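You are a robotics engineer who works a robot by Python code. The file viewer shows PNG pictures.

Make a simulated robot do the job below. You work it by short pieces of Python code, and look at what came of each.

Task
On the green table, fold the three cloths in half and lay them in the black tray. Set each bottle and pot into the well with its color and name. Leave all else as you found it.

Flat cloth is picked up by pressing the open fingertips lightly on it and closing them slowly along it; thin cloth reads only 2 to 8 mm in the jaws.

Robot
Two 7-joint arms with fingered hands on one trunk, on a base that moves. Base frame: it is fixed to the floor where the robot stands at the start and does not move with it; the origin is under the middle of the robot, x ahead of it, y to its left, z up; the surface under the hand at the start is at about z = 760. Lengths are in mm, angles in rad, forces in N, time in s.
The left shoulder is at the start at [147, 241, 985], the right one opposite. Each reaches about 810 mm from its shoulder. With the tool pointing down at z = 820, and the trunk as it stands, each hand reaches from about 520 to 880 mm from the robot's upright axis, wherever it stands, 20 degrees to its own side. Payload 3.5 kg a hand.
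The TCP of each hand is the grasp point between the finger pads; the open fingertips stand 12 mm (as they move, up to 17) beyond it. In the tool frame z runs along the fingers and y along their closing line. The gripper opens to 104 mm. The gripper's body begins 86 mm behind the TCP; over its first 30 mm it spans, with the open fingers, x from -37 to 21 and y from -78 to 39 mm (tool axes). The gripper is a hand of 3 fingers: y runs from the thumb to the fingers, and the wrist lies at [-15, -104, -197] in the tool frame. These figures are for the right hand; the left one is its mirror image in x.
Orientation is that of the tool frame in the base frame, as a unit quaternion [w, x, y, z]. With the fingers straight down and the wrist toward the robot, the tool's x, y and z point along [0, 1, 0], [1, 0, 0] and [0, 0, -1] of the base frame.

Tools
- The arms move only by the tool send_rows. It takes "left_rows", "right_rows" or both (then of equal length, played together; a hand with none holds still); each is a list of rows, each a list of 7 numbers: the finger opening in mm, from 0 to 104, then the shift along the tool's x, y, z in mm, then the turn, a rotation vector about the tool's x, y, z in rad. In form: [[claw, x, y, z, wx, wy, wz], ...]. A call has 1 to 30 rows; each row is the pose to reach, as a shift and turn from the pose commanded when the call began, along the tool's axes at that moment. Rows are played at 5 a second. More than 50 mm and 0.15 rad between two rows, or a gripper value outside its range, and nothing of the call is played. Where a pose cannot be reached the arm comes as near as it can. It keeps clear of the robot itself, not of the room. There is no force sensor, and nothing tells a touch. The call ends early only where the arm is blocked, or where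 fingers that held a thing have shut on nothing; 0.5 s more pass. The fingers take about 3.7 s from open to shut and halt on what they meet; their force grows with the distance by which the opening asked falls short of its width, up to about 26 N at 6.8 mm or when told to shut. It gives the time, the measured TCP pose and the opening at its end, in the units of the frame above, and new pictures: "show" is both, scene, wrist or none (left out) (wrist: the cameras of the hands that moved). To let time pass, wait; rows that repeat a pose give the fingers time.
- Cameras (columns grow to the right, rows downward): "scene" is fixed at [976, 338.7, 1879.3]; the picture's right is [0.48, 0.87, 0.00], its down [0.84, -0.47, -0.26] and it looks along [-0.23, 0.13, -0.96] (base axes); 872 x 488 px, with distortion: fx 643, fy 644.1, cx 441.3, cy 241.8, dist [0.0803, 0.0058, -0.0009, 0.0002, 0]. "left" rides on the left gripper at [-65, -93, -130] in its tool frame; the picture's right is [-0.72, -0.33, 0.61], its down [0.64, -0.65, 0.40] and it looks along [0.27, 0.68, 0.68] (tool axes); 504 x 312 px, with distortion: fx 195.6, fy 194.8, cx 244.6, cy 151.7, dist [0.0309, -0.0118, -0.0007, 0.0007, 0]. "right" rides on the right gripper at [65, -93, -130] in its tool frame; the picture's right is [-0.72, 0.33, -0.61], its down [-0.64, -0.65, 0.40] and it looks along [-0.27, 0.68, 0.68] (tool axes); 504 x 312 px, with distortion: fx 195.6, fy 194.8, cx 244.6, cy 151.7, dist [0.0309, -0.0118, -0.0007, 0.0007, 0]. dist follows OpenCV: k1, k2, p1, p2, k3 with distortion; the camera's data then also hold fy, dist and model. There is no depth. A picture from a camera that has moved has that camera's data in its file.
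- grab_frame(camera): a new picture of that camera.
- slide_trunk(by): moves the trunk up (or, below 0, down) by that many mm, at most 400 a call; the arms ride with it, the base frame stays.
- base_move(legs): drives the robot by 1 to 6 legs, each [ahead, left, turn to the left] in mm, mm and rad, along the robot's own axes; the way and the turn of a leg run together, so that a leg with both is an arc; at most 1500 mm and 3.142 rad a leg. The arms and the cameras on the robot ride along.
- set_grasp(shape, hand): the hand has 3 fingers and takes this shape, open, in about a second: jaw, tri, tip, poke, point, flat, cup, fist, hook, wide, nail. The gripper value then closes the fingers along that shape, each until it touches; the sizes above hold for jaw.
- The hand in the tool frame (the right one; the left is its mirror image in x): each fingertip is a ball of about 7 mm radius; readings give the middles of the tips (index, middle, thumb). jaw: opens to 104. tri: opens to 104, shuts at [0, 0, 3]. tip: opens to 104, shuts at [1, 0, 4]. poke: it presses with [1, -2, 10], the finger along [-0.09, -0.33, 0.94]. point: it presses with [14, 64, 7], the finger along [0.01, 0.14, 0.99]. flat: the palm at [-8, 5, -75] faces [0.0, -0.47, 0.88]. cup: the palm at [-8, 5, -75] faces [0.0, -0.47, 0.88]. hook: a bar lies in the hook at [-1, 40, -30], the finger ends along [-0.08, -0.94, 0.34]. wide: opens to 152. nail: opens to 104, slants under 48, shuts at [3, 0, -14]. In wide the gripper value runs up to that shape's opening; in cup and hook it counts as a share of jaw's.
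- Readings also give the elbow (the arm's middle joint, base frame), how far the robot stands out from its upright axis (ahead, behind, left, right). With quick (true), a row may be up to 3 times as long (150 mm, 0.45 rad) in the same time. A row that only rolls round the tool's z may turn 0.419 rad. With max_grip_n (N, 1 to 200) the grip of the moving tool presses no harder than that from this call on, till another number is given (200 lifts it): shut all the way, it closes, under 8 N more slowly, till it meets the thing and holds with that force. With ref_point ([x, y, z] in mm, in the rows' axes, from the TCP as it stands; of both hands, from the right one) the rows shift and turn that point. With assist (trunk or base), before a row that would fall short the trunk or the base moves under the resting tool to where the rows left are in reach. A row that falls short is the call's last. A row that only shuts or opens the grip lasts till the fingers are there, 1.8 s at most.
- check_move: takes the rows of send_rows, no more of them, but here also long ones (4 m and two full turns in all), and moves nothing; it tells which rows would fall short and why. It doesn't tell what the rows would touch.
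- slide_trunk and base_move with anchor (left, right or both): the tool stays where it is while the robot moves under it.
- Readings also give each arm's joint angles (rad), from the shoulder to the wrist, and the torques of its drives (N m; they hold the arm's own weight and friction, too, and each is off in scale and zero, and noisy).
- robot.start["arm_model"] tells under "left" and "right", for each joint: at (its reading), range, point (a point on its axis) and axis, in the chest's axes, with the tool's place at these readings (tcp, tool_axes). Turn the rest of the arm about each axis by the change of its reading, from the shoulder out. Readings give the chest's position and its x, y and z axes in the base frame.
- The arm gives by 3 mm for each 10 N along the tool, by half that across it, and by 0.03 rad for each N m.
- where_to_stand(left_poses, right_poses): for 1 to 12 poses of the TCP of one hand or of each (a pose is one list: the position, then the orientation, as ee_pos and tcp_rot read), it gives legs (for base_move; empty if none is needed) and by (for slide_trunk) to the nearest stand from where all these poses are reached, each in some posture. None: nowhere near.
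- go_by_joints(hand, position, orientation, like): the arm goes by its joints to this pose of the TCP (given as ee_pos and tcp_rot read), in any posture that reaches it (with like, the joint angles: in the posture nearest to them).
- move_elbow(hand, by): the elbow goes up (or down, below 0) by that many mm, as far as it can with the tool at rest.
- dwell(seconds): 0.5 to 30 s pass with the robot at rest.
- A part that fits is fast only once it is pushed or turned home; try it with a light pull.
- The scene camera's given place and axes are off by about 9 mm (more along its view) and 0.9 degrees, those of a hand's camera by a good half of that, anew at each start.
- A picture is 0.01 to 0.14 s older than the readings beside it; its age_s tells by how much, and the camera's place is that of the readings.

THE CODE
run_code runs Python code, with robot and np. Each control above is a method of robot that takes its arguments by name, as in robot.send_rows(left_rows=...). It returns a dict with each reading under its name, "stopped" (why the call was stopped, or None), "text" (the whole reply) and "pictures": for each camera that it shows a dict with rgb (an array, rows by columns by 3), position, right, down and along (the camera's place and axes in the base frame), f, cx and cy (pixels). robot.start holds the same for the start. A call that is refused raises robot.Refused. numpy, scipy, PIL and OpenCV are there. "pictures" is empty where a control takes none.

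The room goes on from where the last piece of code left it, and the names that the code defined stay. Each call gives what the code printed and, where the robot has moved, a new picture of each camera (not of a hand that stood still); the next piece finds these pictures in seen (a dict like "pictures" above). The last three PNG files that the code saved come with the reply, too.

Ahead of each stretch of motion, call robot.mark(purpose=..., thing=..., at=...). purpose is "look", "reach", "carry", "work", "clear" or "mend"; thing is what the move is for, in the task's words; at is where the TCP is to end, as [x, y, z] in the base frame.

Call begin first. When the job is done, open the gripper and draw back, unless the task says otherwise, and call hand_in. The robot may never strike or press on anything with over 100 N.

Request:
begin()

```text
The code runs in /workdir/runs/start0.
time_s: 0.0
left_ee_pos: [395.4, 433.0, 902.9]
left_tcp_rot: [0.0, 0.708, 0.706, 0.0]
left_width: 103.7
left_shape: jaw
left_fingertips: [[-5.7, 57.7, 3.4], [11.4, 59.1, 3.8], [-0.4, -58.2, 2.1]]
left_joint angles: [-0.155, 1.18, 1.297, 2.349, 1.534, -1.749, 0.405]
left_joint torques: [2.84, 9.0, 3.21, -0.76, -0.06, 0.58, 0.06]
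left_elbow: [110.0, 530.0, 902.9]
right_ee_pos: [564.5, -49.3, 851.3]
right_tcp_rot: [-0.001, 0.706, 0.708, -0.001]
right_width: 103.5
right_shape: jaw
right_fingertips: [[5.5, 57.6, 2.6], [-10.8, 58.6, 4.4], [0.6, -58.7, 1.5]]
right_joint angles: [2.002, 0.428, -1.422, 1.988, 1.049, -1.681, 1.489]
right_joint torques: [11.9, 0.48, 5.95, -0.71, -0.61, 0.15, 0.01]
right_elbow: [433.0, -340.0, 1007.0]
trunk travel left (down, up): [-86.0, 668.0]
robot x, y, heading: [0.2, -0.9, -0.002]
stands out: [640.0, 240.0, 590.0, 400.0]
chest position: [128.8, 0.0, 991.9]
chest axes: [[0.9338, 0.0, -0.3577], [0.0, 1.0, 0.0], [0.3577, 0.0, 0.9338]]
at 0 s; pictures: scene, right, left
```

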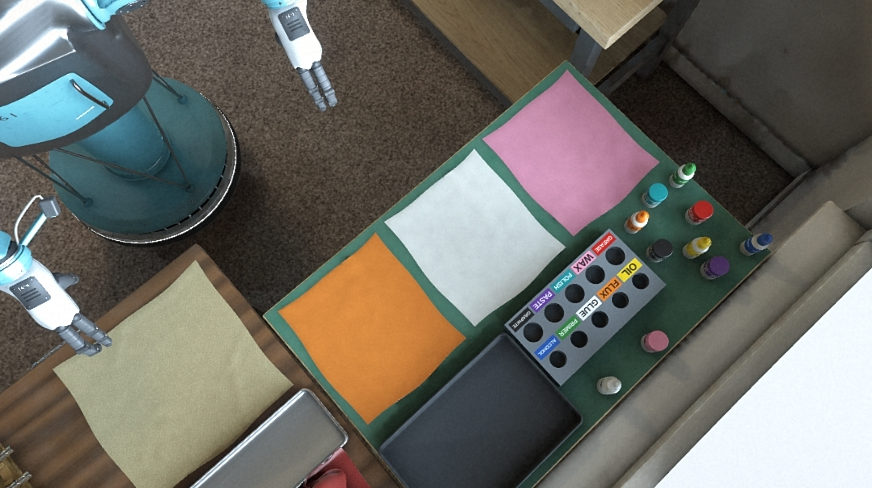

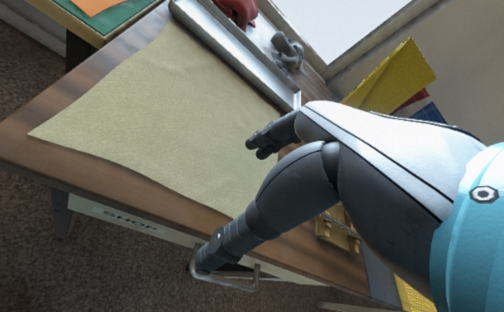

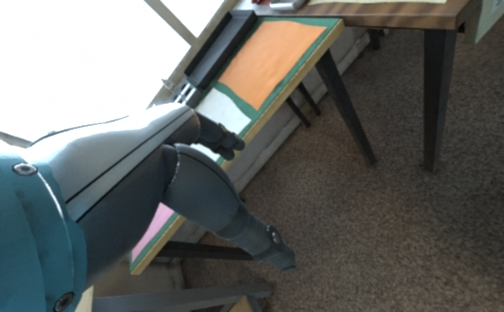

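```python
import numpy as np, cv2, json
from PIL import Image
s=robot.start
print(s.keys())
for k,v in s.items():
    if k not in('pictures','text'): print(k,v)
for c,p in s['pictures'].items():
    print(c,{k:(v if k!='rgb' else v.shape) for k,v in p.items()})
im=s['pictures']['scene']['rgb']
Image.fromarray(im).resize((1744,976),Image.LANCZOS).save('scene2.png')
Image.fromarray(im[140:420,480:800]).resize((1600,1400),Image.LANCZOS).save('crop.png')
```

```text
dict_keys(['stopped', 'text', 'time_s', 'left_ee_pos', 'left_tcp_rot', 'left_width', 'left_shape', 'left_fingertips', 'left_joint angles', 'left_joint torques', 'left_elbow', 'right_ee_pos', 'right_tcp_rot', 'right_width', 'right_shape', 'right_fingertips', 'right_joint angles', 'right_joint torques', 'right_elbow', 'trunk travel left (down, up)', 'robot x, y, heading', 'stands out', 'chest position', 'chest axes', 'pictures', 'arm_model'])
stopped None
time_s 0.0
left_ee_pos [395.4, 433.0, 902.9]
left_tcp_rot [0.0, 0.708, 0.706, 0.0]
left_width 103.7
left_shape jaw
left_fingertips [[-5.7, 57.7, 3.4], [11.4, 59.1, 3.8], [-0.4, -58.2, 2.1]]
left_joint angles [-0.155, 1.18, 1.297, 2.349, 1.534, -1.749, 0.405]
left_joint torques [2.84, 9.0, 3.21, -0.76, -0.06, 0.58, 0.06]
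left_elbow [110.0, 530.0, 902.9]
right_ee_pos [564.5, -49.3, 851.3]
right_tcp_rot [-0.001, 0.706, 0.708, -0.001]
right_width 103.5
right_shape jaw
right_fingertips [[5.5, 57.6, 2.6], [-10.8, 58.6, 4.4], [0.6, -58.7, 1.5]]
right_joint angles [2.002, 0.428, -1.422, 1.988, 1.049, -1.681, 1.489]
right_joint torques [11.9, 0.48, 5.95, -0.71, -0.61, 0.15, 0.01]
right_elbow [433.0, -340.0, 1007.0]
trunk travel left (down, up) [-86.0, 668.0]
robot x, y, heading [0.2, -0.9, -0.002]
stands out [640.0, 240.0, 590.0, 400.0]
chest position [128.8, 0.0, 991.9]
chest axes [[0.9338, 0.0, -0.3577], [0.0, 1.0, 0.0], [0.3577, 0.0, 0.9338]]
arm_model {'left': {'at': [-0.15568, 1.17949, 1.29695, 2.35009, 1.53449, -1.74865, 0.40422], 'range': [[-1.15192, 2.96706], [-0.40143, 2.56563], [-2.56563, 2.56563], [0.03491, 2.51327], [-2.86234, 2.86234], [-2.00713, 2.00713], [-3.00197, 3.00197]], 'point': [[20.0, 173.5, 0.0], [20.0, 240.5, 0.0], [14.7, 324.2, -34.1], [13.8, 529.9, -89.6], [50.2, 521.6, -3.7], [112.6, 448.1, 159.1], [159.2, 448.1, 130.0]], 'axis': [[0.0, -1.0, 0.0], [0.9879, 0.0, -0.1551], [0.0592, -0.9244, 0.3769], [0.9123, -0.1032, -0.3963], [-0.3298, 0.3884, -0.8605], [-0.2093, -0.9189, -0.3345], [-0.8477, 0.0, 0.5306]], 'slides': [False, False, False, False, False, False, False], 'tcp': [280.7, 433.0, 12.3], 'tool_axes': [[0.0007, 1.0, 0.0012], [0.9338, -0.0011, 0.3577], [0.3577, 0.0008, -0.9338]]}, 'right': {'at': [2.00102, 0.42813, -1.42192, 1.9888, 1.04859, -1.6804, 1.48911], 'range': [[-1.15192, 2.96706], [-0.40143, 2.56563], [-2.56563, 2.56563], [0.03491, 2.51327], [-2.86234, 2.86234], [-2.00713, 2.00713], [-3.00197, 3.00197]], 'point': [[20.0, -173.5, 0.0], [20.0, -240.5, 0.0], [94.8, -278.1, 34.3], [278.3, -339.9, 123.2], [299.1, -252.0, 148.0], [289.4, -64.5, 171.8], [336.0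, -64.4, 142.5]], 'axis': [[0.0, -1.0, 0.0], [0.4171, 0.0, -0.9089], [0.8269, -0.4151, 0.3795], [-0.4685, -0.135, 0.8731], [-0.0512, 0.9907, 0.1257], [0.5308, -0.0796, 0.8438], [0.8465, 0.0008, -0.5324]], 'slides': [False, False, False, False, False, False, False], 'tcp': [457.1, -49.2, 24.5], 'tool_axes': [[-0.0017, 1.0, -0.0012], [0.9346, 0.002, 0.3556], [0.3556, -0.0005, -0.9346]]}}
scene {'position': array([ 976. ,  338.7, 1879.3]), 'right': array([0.4848, 0.8746, 0.    ]), 'down': array([ 0.8436, -0.4676, -0.2639]), 'along': array([-0.2308,  0.128 , -0.9645]), 'f': 643.0, 'cx': 441.3, 'cy': 241.8, 'fy': 644.1, 'dist': array([ 0.0803,  0.0058, -0.0009,  0.0002,  0.    ]), 'model': 'radial', 'age_s': 0.111, 'rgb': (488, 872, 3)}
right {'position': array([471.5,  15.1, 981.2]), 'right': array([ 0.3296, -0.7171,  0.6141]), 'down': array([-0.6518, -0.6435, -0.4015]), 'along': array([ 0.6831, -0.2679, -0.6795]), 'f': 195.6, 'cx': 244.6, 'cy': 151.7, 'fy': 194.8, 'dist': array([ 0.0309, -0.0118, -0.0007,  0.0007,  0.    ]), 'model': 'radial', 'age_s': 0.025, 'rgb': (312, 504, 3)}
left {'position': array([ 302. ,  368.8, 1033. ]), 'right': array([-0.3263, -0.7196, -0.613 ]), 'down': array([-0.6525,  0.6406, -0.4047]), 'along': array([ 0.6839,  0.268 , -0.6786]), 'f': 195.6, 'cx': 244.6, 'cy': 151.7, 'fy': 194.8, 'dist': array([ 0.0309, -0.0118, -0.0007,  0.0007,  0.    ]), 'model': 'radial', 'age_s': 0.031, 'rgb': (312, 504, 3)}
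at 0 s; pictures: scene2.png, crop.png
```

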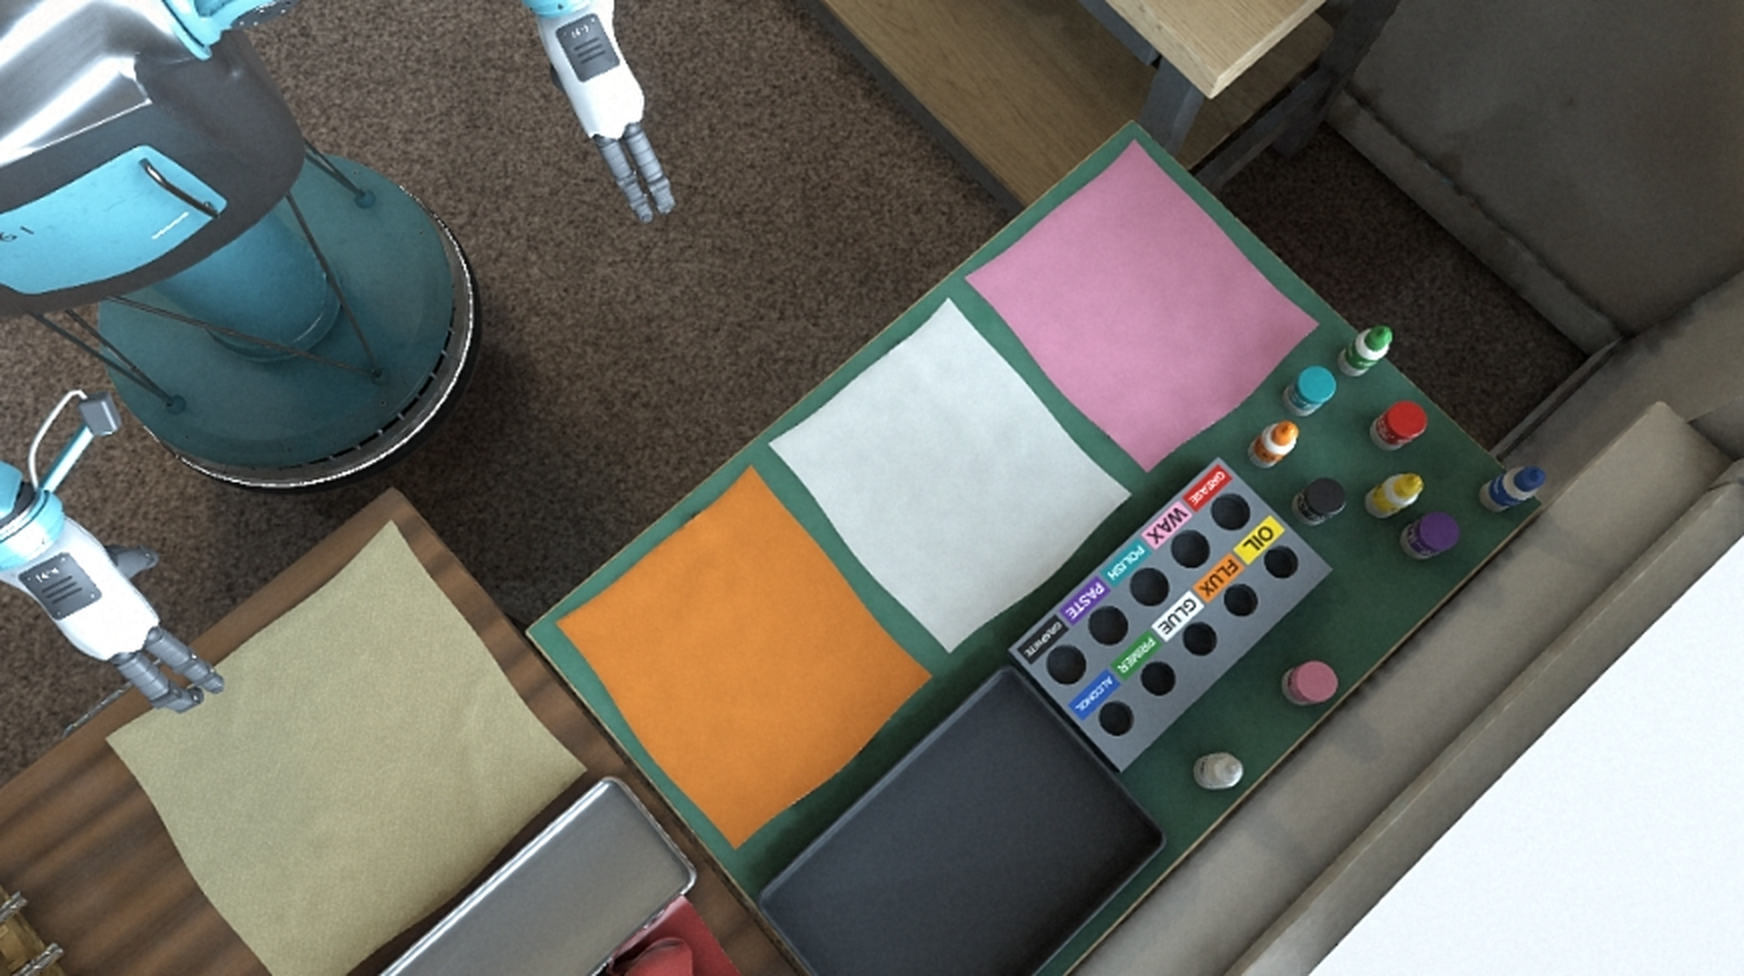

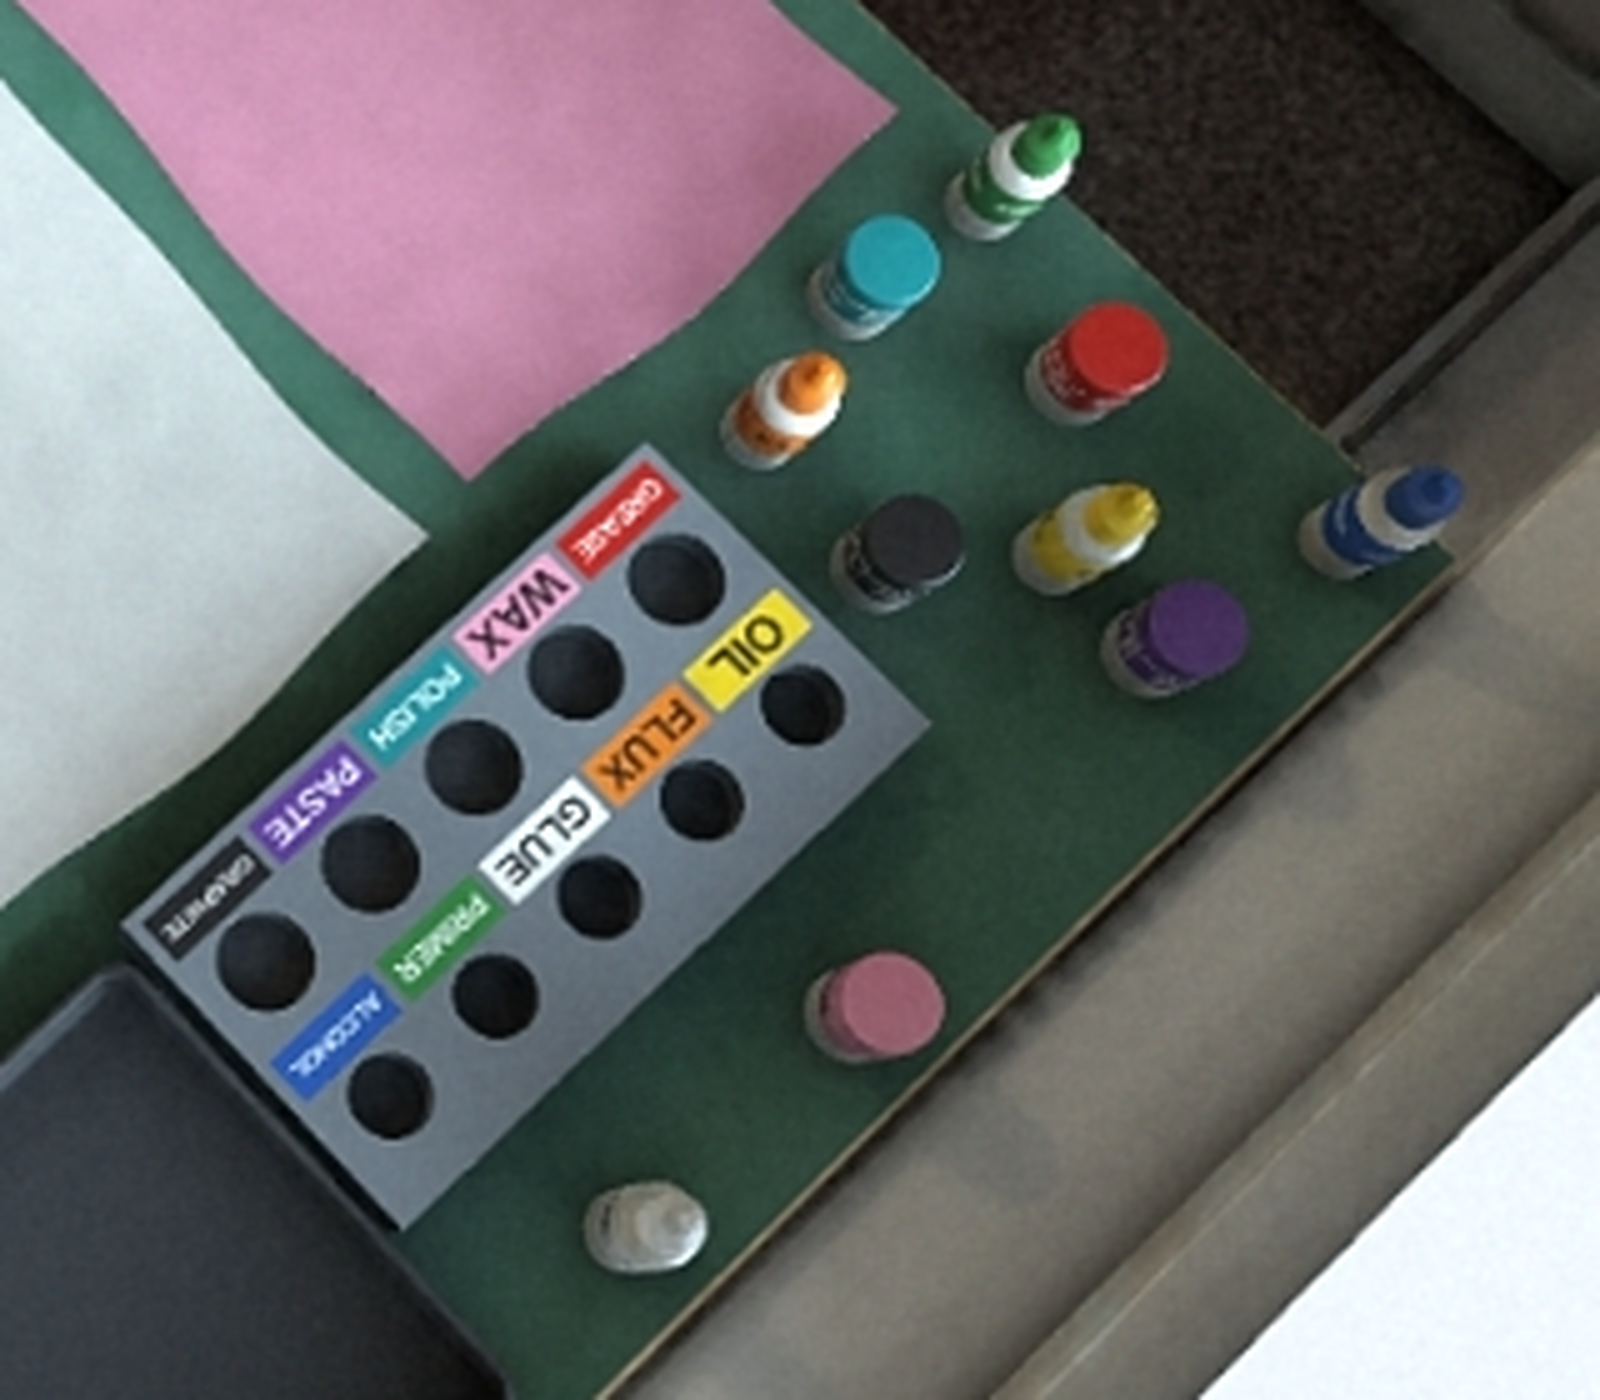

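```python
from scipy.spatial.transform import Rotation as Rot
from scipy.optimize import least_squares
def Kof(p): return np.array([[p['f'],0,p['cx']],[0,p.get('fy',p['f']),p['cy']],[0,0,1.]])
def Rof(p): return np.array([p['right'],p['down'],p['along']]) # rows; cam = R (X - pos)
def ray(p,uv):
    uv=np.array(uv,float).reshape(-1,1,2)
    n=cv2.undistortPointsIter(uv,Kof(p),np.array(p['dist'],float),None,None,(3,100,1e-10)).reshape(-1,2)
    d=np.c_[n,np.ones(len(n))]@Rof(p)
    return d/np.linalg.norm(d,axis=1,keepdims=True)
def onz(p,uv,z):
    d=ray(p,uv); o=np.array(p['position'])
    X=o+d*((z-o[2])/d[:,2])[:,None]
    return X if len(X)>1 else X[0]
def proj(p,X):
    X=np.array(X,float).reshape(-1,3)
    c=(X-np.array(p['position']))@Rof(p).T
    uv,_=cv2.projectPoints(c,np.zeros(3),np.zeros(3),Kof(p),np.array(p['dist'],float))
    uv=uv.reshape(-1,2)
    return uv if len(uv)>1 else uv[0]
def tri(obs):
    A=np.zeros((3,3));b=np.zeros(3)
    for p,uv in obs:
        d=ray(p,uv)[0];M=np.eye(3)-np.outer(d,d);A+=M;b+=M@np.array(p['position'])
    X=np.linalg.solve(A,b)
    return X,[np.round(proj(p,X)-np.array(uv),1) for p,uv in obs]
def crop(p,box,sc,name,grid=None):
    im=p['rgb'] if isinstance(p,dict) else p
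    x0,y0,x1,y1=box
    c=cv2.resize(im[y0:y1,x0:x1],None,fx=sc,fy=sc,interpolation=cv2.INTER_CUBIC).copy()
    if grid:
        for x in range((x0//grid+1)*grid,x1,grid):
            X=int((x-x0+.5)*sc); cv2.line(c,(X,0),(X,10),(255,255,0),1); cv2.putText(c,str(x),(X-12,22),0,.4,(255,255,0),1)
            for y in range((y0//grid+1)*grid,y1,grid):
                cv2.circle(c,(X,int((y-y0+.5)*sc)),1,(255,255,0),-1)
        for y in range((y0//grid+1)*grid,y1,grid):
            Y=int((y-y0+.5)*sc); cv2.line(c,(0,Y),(10,Y),(255,255,0),1); cv2.putText(c,str(y),(12,Y+4),0,.4,(255,255,0),1)
    if name: Image.fromarray(c).save(name)
    return c
P0=dict(robot.start['pictures'])
crop(P0['left'],(100,0,400,300),4,'l.png',20)
crop(P0['right'],(0,0,320,200),4,'r.png',20)
crop(P0['scene'],(220,200,500,460),4,'s.png',20);
```

```text
at 0 s; pictures: l.png, r.png, s.png
```

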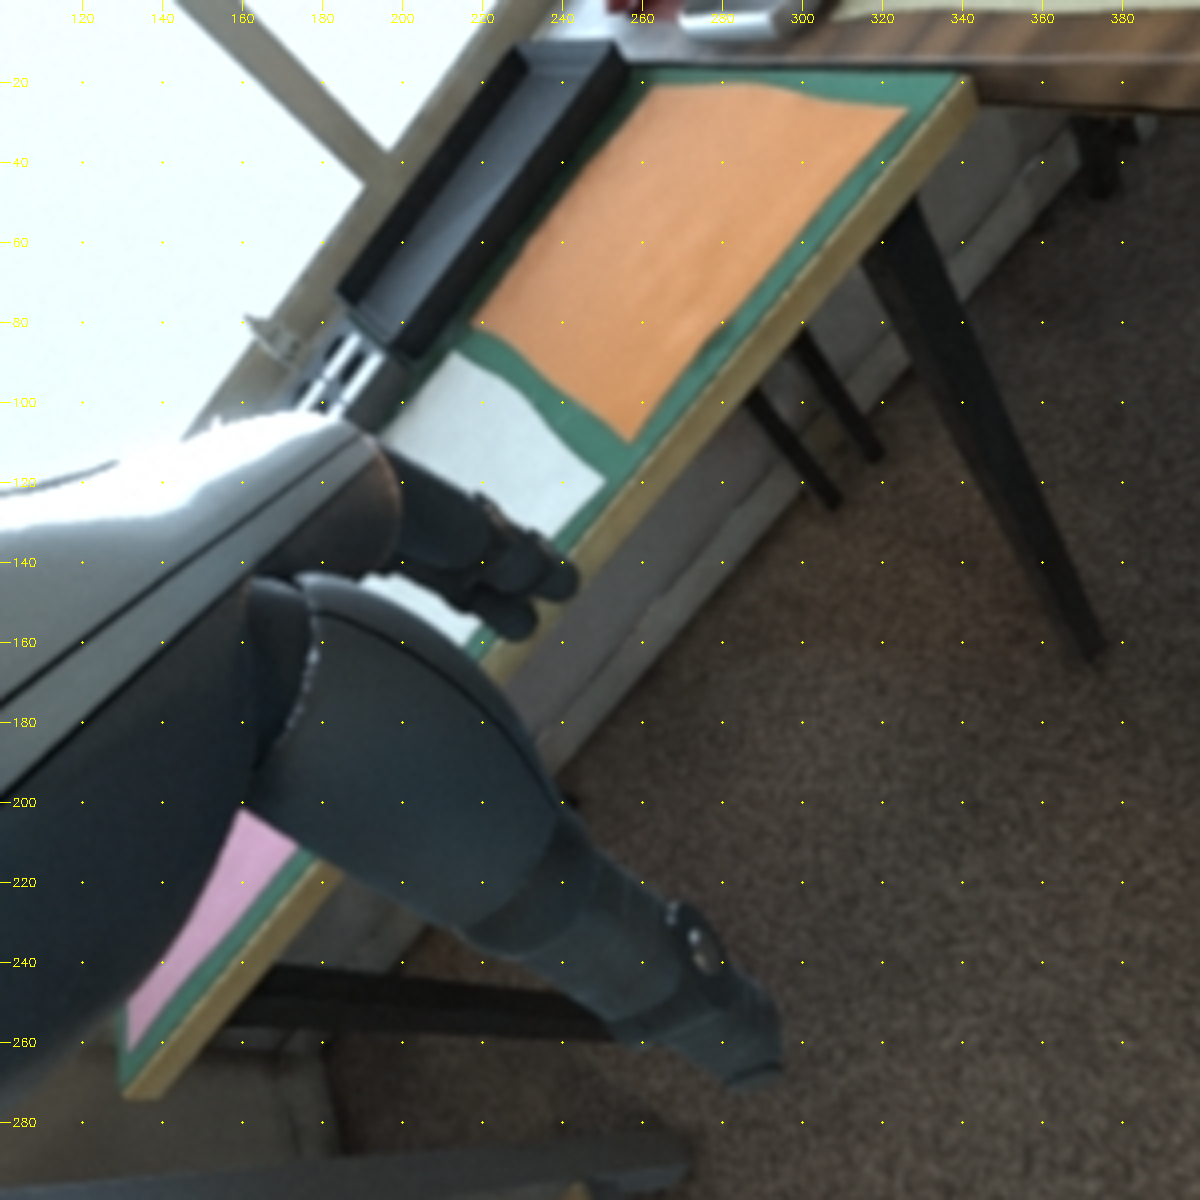

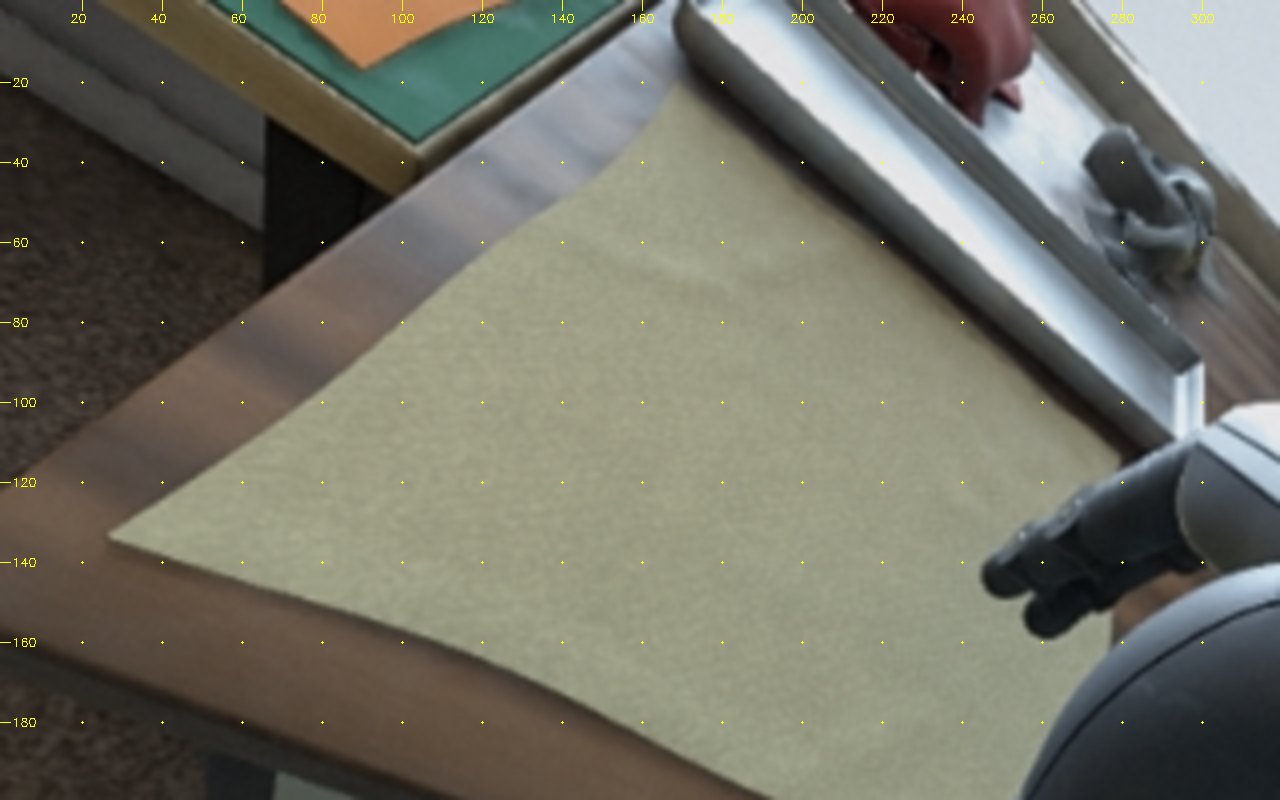

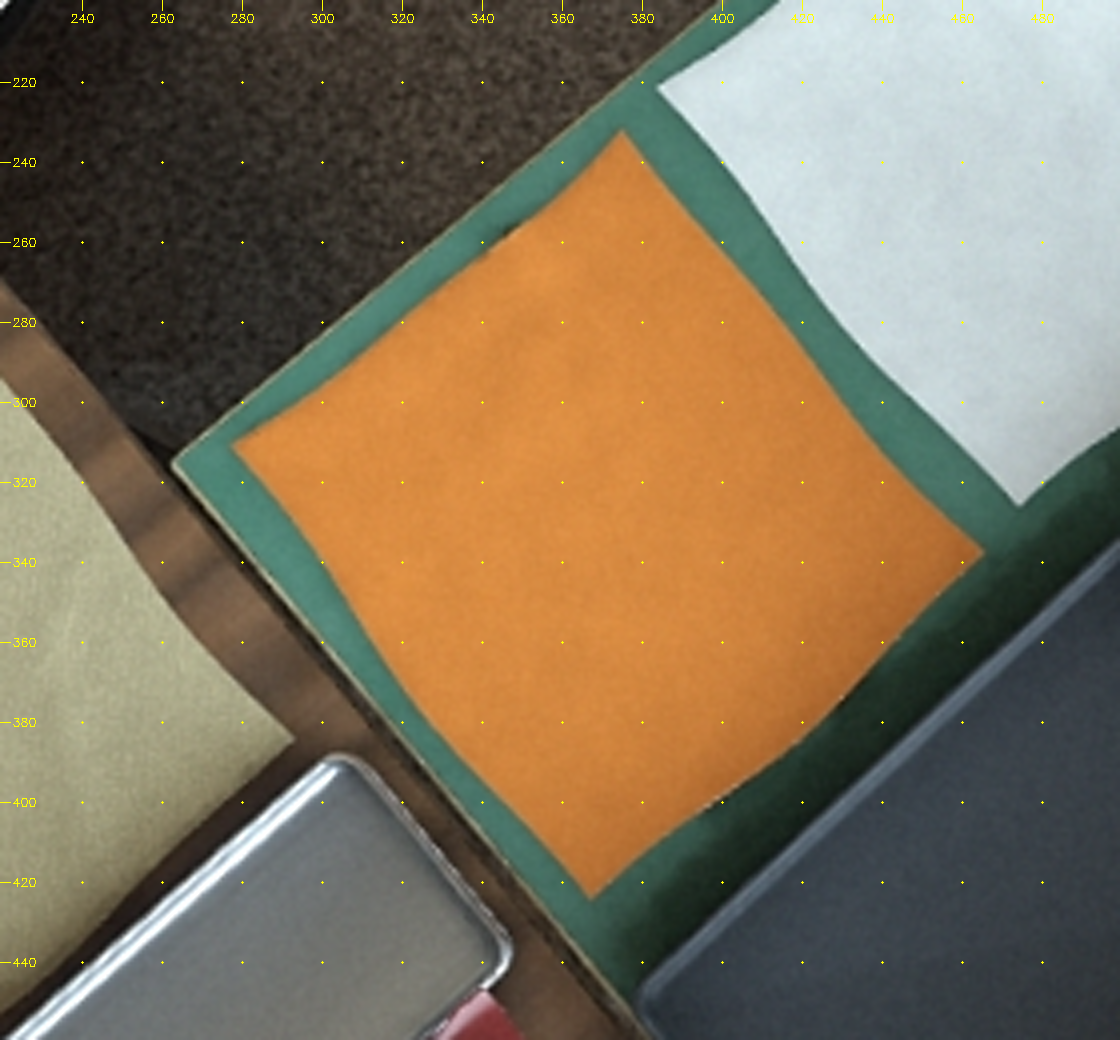

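```python
S,L,Rr=P0['scene'],P0['left'],P0['right']
pts={
'or_nr':[(S,(277.3,310.5)),(L,(327,26.5)),(Rr,(90,17))],
'or_nl':[(S,(375,231.5)),(L,(257,110.5))],
'or_fl':[(S,(465.7,337.3)),(L,(216.5,80))],
'or_fr':[(S,(367.3,424.5)),(L,(262,21))],
'wh_nr':[(S,(383.5,221.3)),(L,(251,119.5))],
'wh_fr':[(S,(474.3,326)),(L,(213,87))],
'pk_nl':[(S,(567.5,69)),(L,(131.5,263))],
'tab_nr':[(S,(262,315.5)),(L,(341.5,18)),(Rr,(103.5,38))],
'tab_nl':[(S,(566,60)),(L,(129.5,273))],
'be_nl':[(S,(195.5,260)),(Rr,(26,133.5))],
'be_fl':[(S,(293,384.5)),(Rr,(169.5,19))],
}
for k,o in pts.items():
    X,r=tri(o);print(k,X.round(1),r)
```

```text
or_nr [681.6 188.  767.2] [array([ 5.7, -2. ]), array([ 3.6, -4.3]), array([1.7, 1.7])]
or_nl [635.5 398.1 769.7] [array([ 3.4, -2.1]), array([ 2.5, -2.3])]
or_fl [878.7 445.1 769.4] [array([ 2.3, -1.6]), array([ 1.1, -1.1])]
or_fr [925.3 235.3 767.3] [array([ 4.5, -1.7]), array([ 2. , -2.3])]
wh_nr [626.  419.8 770.8] [array([ 3. , -2.1]), array([ 2.3, -2.1])]
wh_fr [868.8 467.1 767.2] [array([ 1.9, -1.4]), array([ 1. , -0.9])]
pk_nl [534.  856.8 775. ] [array([-0.5,  2.1]), array([-1.5,  1.6])]
tab_nr [674.9 161.8 762.7] [array([ 6.1, -2.6]), array([ 3.6, -4.4]), array([3.1, 2.5])]
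tab_nl [515.8 865.1 773.6] [array([-0.5,  2.1]), array([-1.5,  1.6])]
be_nl [532.   98.6 782.5] [array([ 1. , -2.6]), array([9.2, 0.8])]
be_fl [803.8 154.  768.9] [array([ 2.3, -3. ]), array([3.6, 2.1])]
at 0 s; pictures: none, as the robot has not moved
```

```python
def topview(p,z,x0,x1,y0,y1,res=1.0,name=None,grid=50):
    # image: up = +x, left=+y
    xs=np.arange(x1,x0,-res);ys=np.arange(y1,y0,-res)
    Y,X=np.meshgrid(ys,xs)
    P=np.c_[X.ravel(),Y.ravel(),np.full(X.size,z)]
    c=(P-np.array(p['position']))@Rof(p).T
    n=c[:,:2]/c[:,2:3];r2=(n**2).sum(1);k=p['dist']
    rad=1+k[0]*r2+k[1]*r2**2
    xd=n[:,0]*rad+2*k[2]*n[:,0]*n[:,1]+k[3]*(r2+2*n[:,0]**2)
    yd=n[:,1]*rad+k[2]*(r2+2*n[:,1]**2)+2*k[3]*n[:,0]*n[:,1]
    u=p['f']*xd+p['cx'];v=p['fy']*yd+p['cy']
    bad=(c[:,2]<1)|(r2>4);u[bad]=-100
    im=cv2.remap(p['rgb'],u.reshape(X.shape).astype('f4'),v.reshape(X.shape).astype('f4'),cv2.INTER_CUBIC).copy()
    if grid:
        for x in range(int(np.ceil(x0/grid))*grid,int(x1),grid):
            cv2.putText(im,str(x),(2,int((x1-x)/res)+4),0,.4,(255,255,0),1)
            for y in range(int(np.ceil(y0/grid))*grid,int(y1),grid):
                cv2.circle(im,(int(round((y1-y)/res)),int(round((x1-x)/res))),1,(255,255,0),-1)
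        for y in range(int(np.ceil(y0/grid))*grid,int(y1),grid):
            cv2.putText(im,str(y),(int((y1-y)/res)-12,12),0,.4,(255,255,0),1)
    if name: Image.fromarray(im).save(name)
    return im
topview(S,765,-200,1400,-500,1300,1.2,'top.png',100);
print(onz(S,[(262,315.5),(566,60),(769,251)],765))
print(onz(S,[(602,49),(420,0)],765), onz(S,[(602,49)],900))
```

```text
[[ 674.44872671  151.14477224  765.        ]
 [ 508.89295961  872.32339002  765.        ]
 [1002.77173541  980.93445163  765.        ]]
[[522.9842874  944.51414358 765.        ]
 [256.53619895 689.41670503 765.        ]] [577.86817971 871.118371   900.        ]
at 0 s; pictures: top.png
```

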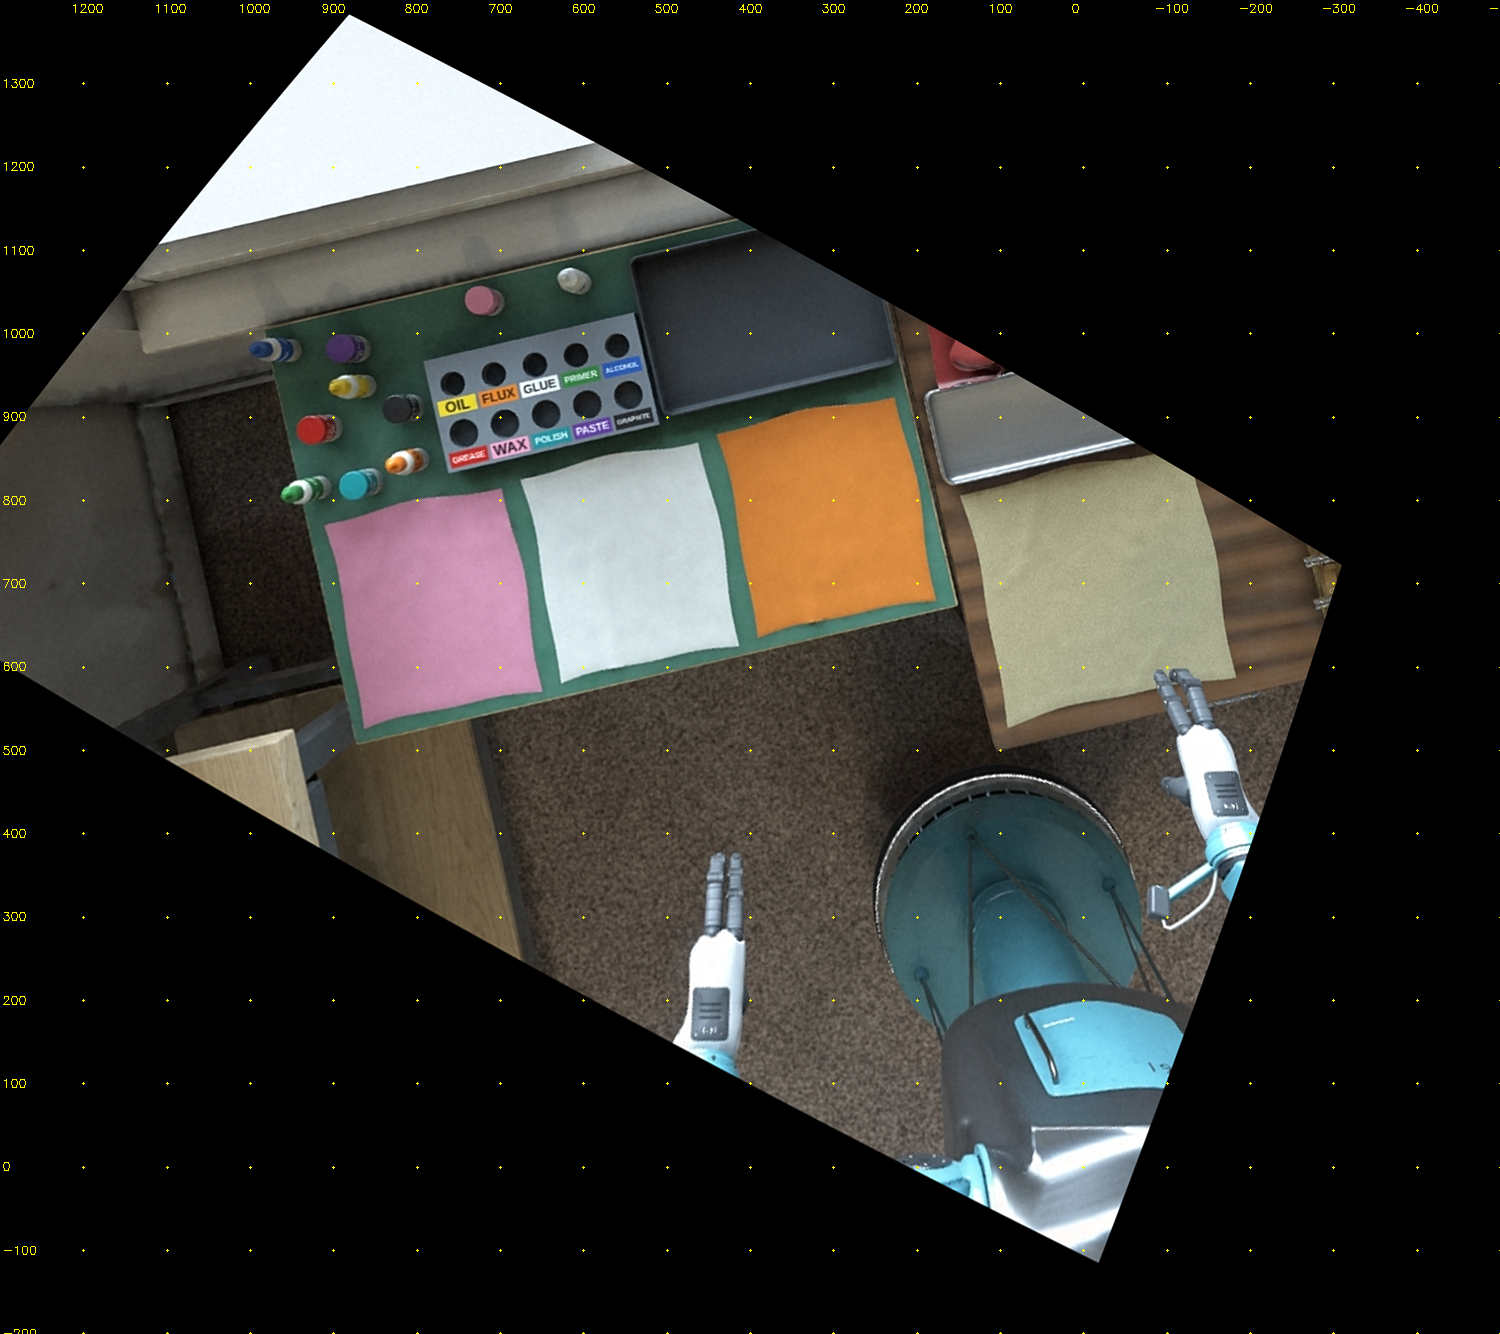

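```python
AM=robot.start['arm_model']
def q2R(q): return Rot.from_quat([q[1],q[2],q[3],q[0]]).as_matrix()
def R2q(R):
    q=Rot.from_matrix(R).as_quat(); return [float(q[3]),float(q[0]),float(q[1]),float(q[2])]
def rv(w): return Rot.from_rotvec(w).as_matrix()
def Rz(a): return rv([0,0,a])
def rod(a,t):
    K=np.array([[0,-a[2],a[1]],[a[2],0,-a[0]],[-a[1],a[0],0]]);return np.eye(3)+np.sin(t)*K+(1-np.cos(t))*K@K
for h in AM:
    m=AM[h];m['A']=np.array(m['axis'])/np.linalg.norm(m['axis'],axis=1,keepdims=True);m['P']=np.array(m['point'])
    u_,_,v_=np.linalg.svd(np.array(m['tool_axes']).T);m['Rt']=u_@v_
def fk(h,q,full=False):
    m=AM[h];R=np.eye(3);t=np.zeros(3);pts=[];axs=[]
    for i in range(7):
        pts.append(R@m['P'][i]+t);axs.append(R@m['A'][i])
        Ri=rod(m['A'][i],q[i]-m['at'][i]);t=R@(m['P'][i]-Ri@m['P'][i])+t;R=R@Ri
    p=R@np.array(m['tcp'])+t
    return (p,R@m['Rt'],np.array(pts),np.array(axs)) if full else (p,R@m['Rt'])
def ik(h,p,R,chest,q0,margin=0.05,iters=120):
    cp,cR=chest;p=cR.T@(np.array(p)-cp);R=cR.T@R
    lo,hi=np.array(AM[h]['range']).T;lo=lo+margin;hi=hi-margin
    q=np.clip(np.array(q0,float),lo,hi)
    for it in range(iters):
        pp,RR,pts,axs=fk(h,q,True)
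        e=np.r_[(p-pp)/300,Rot.from_matrix(R@RR.T).as_rotvec()]
        if np.abs(e).max()<5e-4:break
        J=np.r_[np.cross(axs,pp-pts).T/300,axs.T]
        w=np.ones(7)
        for _ in range(3):
            dq=w*((J*w).T@np.linalg.solve((J*w)@(J*w).T+1e-3*np.eye(6),e))
            bad=((q>=hi-1e-6)&(dq>0))|((q<=lo+1e-6)&(dq<0))
            if not bad.any():break
            w[bad]=0
        dq*=min(1,0.3/max(np.abs(dq).max(),1e-9));q=np.clip(q+dq,lo,hi)
    return q,np.linalg.norm(e[:3])*300,np.linalg.norm(e[3:]),pts@cR.T+cp
RD=np.array([[0,1,0],[1,0,0],[0,0,-1.]]).T
TH=np.arctan2(674.4-508.9,872.3-151.1);print(TH)
T0=np.array([674.4,151.1,0])
def W(u,v,z=0): return T0+Rz(TH)@np.array([u,v,z])
def UV(X): return (np.array(X)-T0)@Rz(TH)
for n,uv in dict(o=[(277.3,310.5),(375,231.5),(465.7,337.3),(367.3,424.5)],w=[(383.5,221.3),(474.5,148.5),(566,247),(474.3,326)],p=[(482.5,139),(567.5,69),(659.5,162),(573.5,236)]).items():
    print(n,UV(onz(S,uv,765)).round(0).tolist())
print('tray',UV(onz(S,[(379,449),(503,332),(584,420)],800)).round(0))
print('rack',UV(onz(S,[(504,324),(609,228.5),(666.5,284.5),(560.5,386)],795)).round(0))
print('wood corner',UV(onz(S,(197,243),765)).round(0),'robot',UV([0,0,0]).round(0))
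for z in (760,850,900,950): print('bench',z,UV(onz(S,[(606,48),(560,5),(660,2)],z)).round(0).tolist())
for z in (100,200): print('shelf',z,UV(onz(S,[(402,0),(503,107)],z)).round(0).tolist())
print(robot.where_to_stand(left_poses=[list(W(135,225,780))+R2q(Rz(TH)@RD),list(W(135,470,780))+R2q(Rz(TH)@RD),list(W(135,710,780))+R2q(Rz(TH)@RD),list(W(450,260,920))+R2q(Rz(TH)@RD)],
 right_poses=[list(W(135,40,780))+R2q(Rz(TH)@RD),list(W(135,280,780))+R2q(Rz(TH)@RD),list(W(135,525,780))+R2q(Rz(TH)@RD),list(W(450,75,920))+R2q(Rz(TH)@RD)]))
```

```text
0.22557317226648516
o [[11.0, 25.0, 765.0], [15.0, 243.0, 765.0], [264.0, 237.0, 765.0], [260.0, 19.0, 765.0]]
w [[11.0, 267.0, 765.0], [16.0, 486.0, 765.0], [265.0, 479.0, 765.0], [260.0, 261.0, 765.0]]
p [[12.0, 510.0, 765.0], [16.0, 729.0, 765.0], [264.0, 719.0, 765.0], [260.0, 503.0, 765.0]]
tray [[303.  12. 800.]
 [301. 285. 800.]
 [489. 285. 800.]]
rack [[293. 296. 795.]
 [293. 548. 795.]
 [427. 548. 795.]
 [428. 296. 795.]]
wood corner [-179.   -5.  765.] robot [-691.    4.    0.]
bench 760 [[32.0, 817.0, 760.0], [-95.0, 818.0, 760.0], [33.0, 965.0, 760.0]]
bench 850 [[57.0, 761.0, 850.0], [-61.0, 761.0, 850.0], [57.0, 897.0, 850.0]]
bench 900 [[70.0, 730.0, 900.0], [-41.0, 730.0, 900.0], [71.0, 859.0, 900.0]]
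bench 950 [[84.0, 698.0, 950.0], [-22.0, 699.0, 950.0], [84.0, 821.0, 950.0]]
shelf 100 [[-696.0, 876.0, 100.0], [-216.0, 862.0, 100.0]]
shelf 200 [[-638.0, 833.0, 200.0], [-185.0, 820.0, 200.0]]
{'stopped': None, 'text': 'legs: None\nby: None', 'legs': None, 'by': None, 'pictures': {}}
at 0 s; pictures: scene
```

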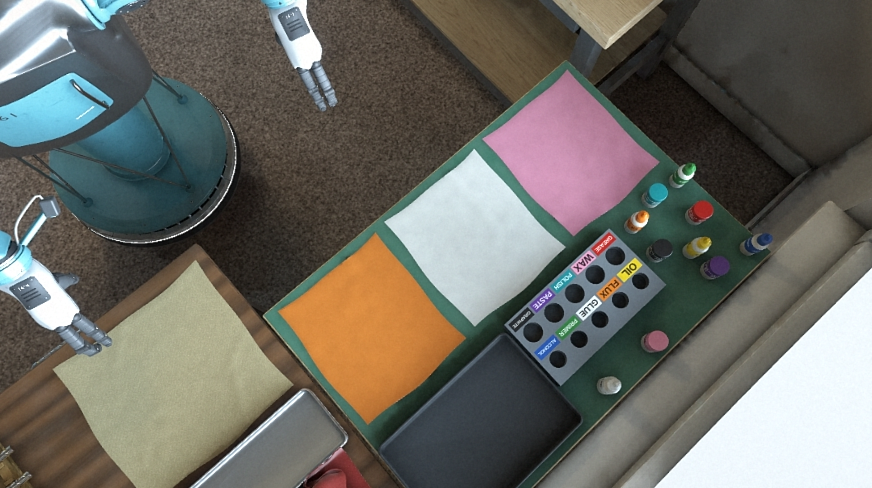

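```python
CH0=np.array(robot.start['chest position']);CR0=np.array(robot.start['chest axes']).T
def chest_at(u,v,yaw=0,cp=CH0,cR=CR0):
    R=Rz(TH+yaw);return (W(u,v,0)+R@cp,R@cR)
def TR(yaw=0,pitch=0,roll=0):
    # yaw about z in the table frame; pitch>0: fingers point forward; roll>0: fingers point to the left
    return Rz(TH+yaw)@rv([0,-pitch,0])@rv([roll,0,0])@RD
seeds={'left':[AM['left']['at'],[2.0,0.428,1.42,1.99,-1.05,-1.68,-1.49],[1.0,0.9,1.0,1.8,0,-1.2,0]],
       'right':[AM['right']['at'],[-0.155,1.18,-1.297,2.349,-1.534,-1.749,-0.405],[1.0,0.9,-1.0,1.8,0,-1.2,0]]}
def reach(h,p,R,ch):
    best=None
    for s0 in seeds[h]:
        q,e,a,pts=ik(h,p,R,ch,s0)
        if best is None or e+300*a<best[1]+300*best[2]:best=(q,e,a,pts)
        if e<1 and a<.005:break
    return best
import time;t=time.time()
for h,sg in(('left',1),):
  for z in (780,920):
    ch=chest_at(0,0)
    print(h,z,'rows: ahead; cols: side',list(range(-200,601,100)))
    for a in range(950,399,-50):
        print(a,[int(r[1]+300*r[2]) for r in (reach(h,W(a,sg*s_,z),TR(),ch) for s_ in range(-200,601,100))])
print(time.time()-t)
```

```text
left 780 rows: ahead; cols: side [-200, -100, 0, 100, 200, 300, 400, 500, 600]
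950 [274, 225, 164, 136, 129, 130, 157, 190, 236]
900 [229, 183, 114, 83, 73, 80, 102, 143, 186]
850 [184, 114, 62, 33, 18, 25, 47, 88, 138]
800 [149, 65, 14, 0, 0, 0, 0, 37, 92]
750 [109, 20, 0, 0, 0, 0, 0, 0, 46]
700 [85, 0, 0, 0, 0, 0, 0, 0, 1]
650 [87, 0, 0, 0, 0, 0, 0, 0, 0]
600 [357, 0, 0, 0, 0, 0, 0, 0, 0]
550 [350, 228, 0, 0, 0, 0, 0, 0, 0]
500 [348, 226, 113, 1, 0, 0, 0, 0, 0]
450 [351, 230, 118, 21, 55, 41, 0, 0, 0]
400 [366, 256, 139, 78, 112, 93, 21, 0, 0]
left 920 rows: ahead; cols: side [-200, -100, 0, 100, 200, 300, 400, 500, 600]
950 [283, 237, 176, 153, 145, 145, 170, 192, 252]
900 [238, 223, 135, 98, 91, 97, 114, 143, 205]
850 [194, 126, 81, 47, 35, 42, 63, 95, 158]
800 [158, 79, 33, 0, 0, 0, 9, 48, 108]
750 [134, 34, 0, 0, 0, 0, 0, 1, 66]
700 [111, 0, 0, 0, 0, 0, 0, 0, 20]
650 [621, 394, 280, 0, 0, 0, 0, 0, 0]
600 [487, 443, 247, 44, 0, 0, 0, 0, 0]
550 [541, 390, 167, 12, 0, 0, 0, 0, 0]
500 [420, 306, 170, 0, 0, 0, 0, 0, 0]
450 [390, 255, 122, 0, 9, 0, 0, 0, 0]
400 [508, 325, 182, 28, 54, 40, 0, 0, 0]
12.722798347473145
at 0 s; pictures: none, as the robot has not moved
```

```python
def pose(r,h): return np.array(r[h+'_ee_pos'],float),q2R(r[h+'_tcp_rot'])
def tipsW(r,h):
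    p,R=pose(r,h);return np.array(r[h+'_fingertips'])@R.T+p
def avg(cam,n=4):
    ps=[robot.grab_frame(camera=cam)['pictures'][cam] for _ in range(n)]
    p=dict(ps[-1]);p['rgb']=np.mean([q['rgb'].astype(float) for q in ps],0).round().astype('u1');return p
S0=avg('scene',6)
def show_pts(p,X,box,sc,name=None,rad=7,grid=10):
    c=crop(p,box,sc,None,grid)
    X=np.array(X).reshape(-1,3)
    for x in X:
        uv=proj(p,x);d=np.linalg.norm(x-p['position'])
        cv2.circle(c,(int((uv[0]-box[0]+.5)*sc),int((uv[1]-box[1]+.5)*sc)),max(1,int(rad*p['f']/d*sc)),(255,0,0),1)
    if name: Image.fromarray(c).save(name)
    return c
st=robot.start
a=show_pts(S0,tipsW(st,'left'),(290,50,360,130),10)
b=show_pts(S0,tipsW(st,'right'),(45,290,125,370),10)
Image.fromarray(np.hstack([a,b])).save('a.png')
a=show_pts(L,tipsW(st,'left'),(200,110,320,290),5);b=show_pts(Rr,tipsW(st,'right'),(170,110,290,290),5)
Image.fromarray(np.hstack([a,b])).save('b.png')
print(proj(S0,tipsW(st,'left')),proj(S0,tipsW(st,'right')))
crop((255*(L['rgb']/255)**.5).astype('u1'),(0,0,504,312),3,'c.png',20);
```

```text
[[335.51071434 107.05203818]
 [345.12760254 103.35301018]
 [307.32245834  50.11754238]] [[117.80362697 339.15171783]
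 [108.38657593 345.08562995]
 [ 86.49795233 276.86717237]]
at 0 s; pictures: a.png, b.png, c.png
```

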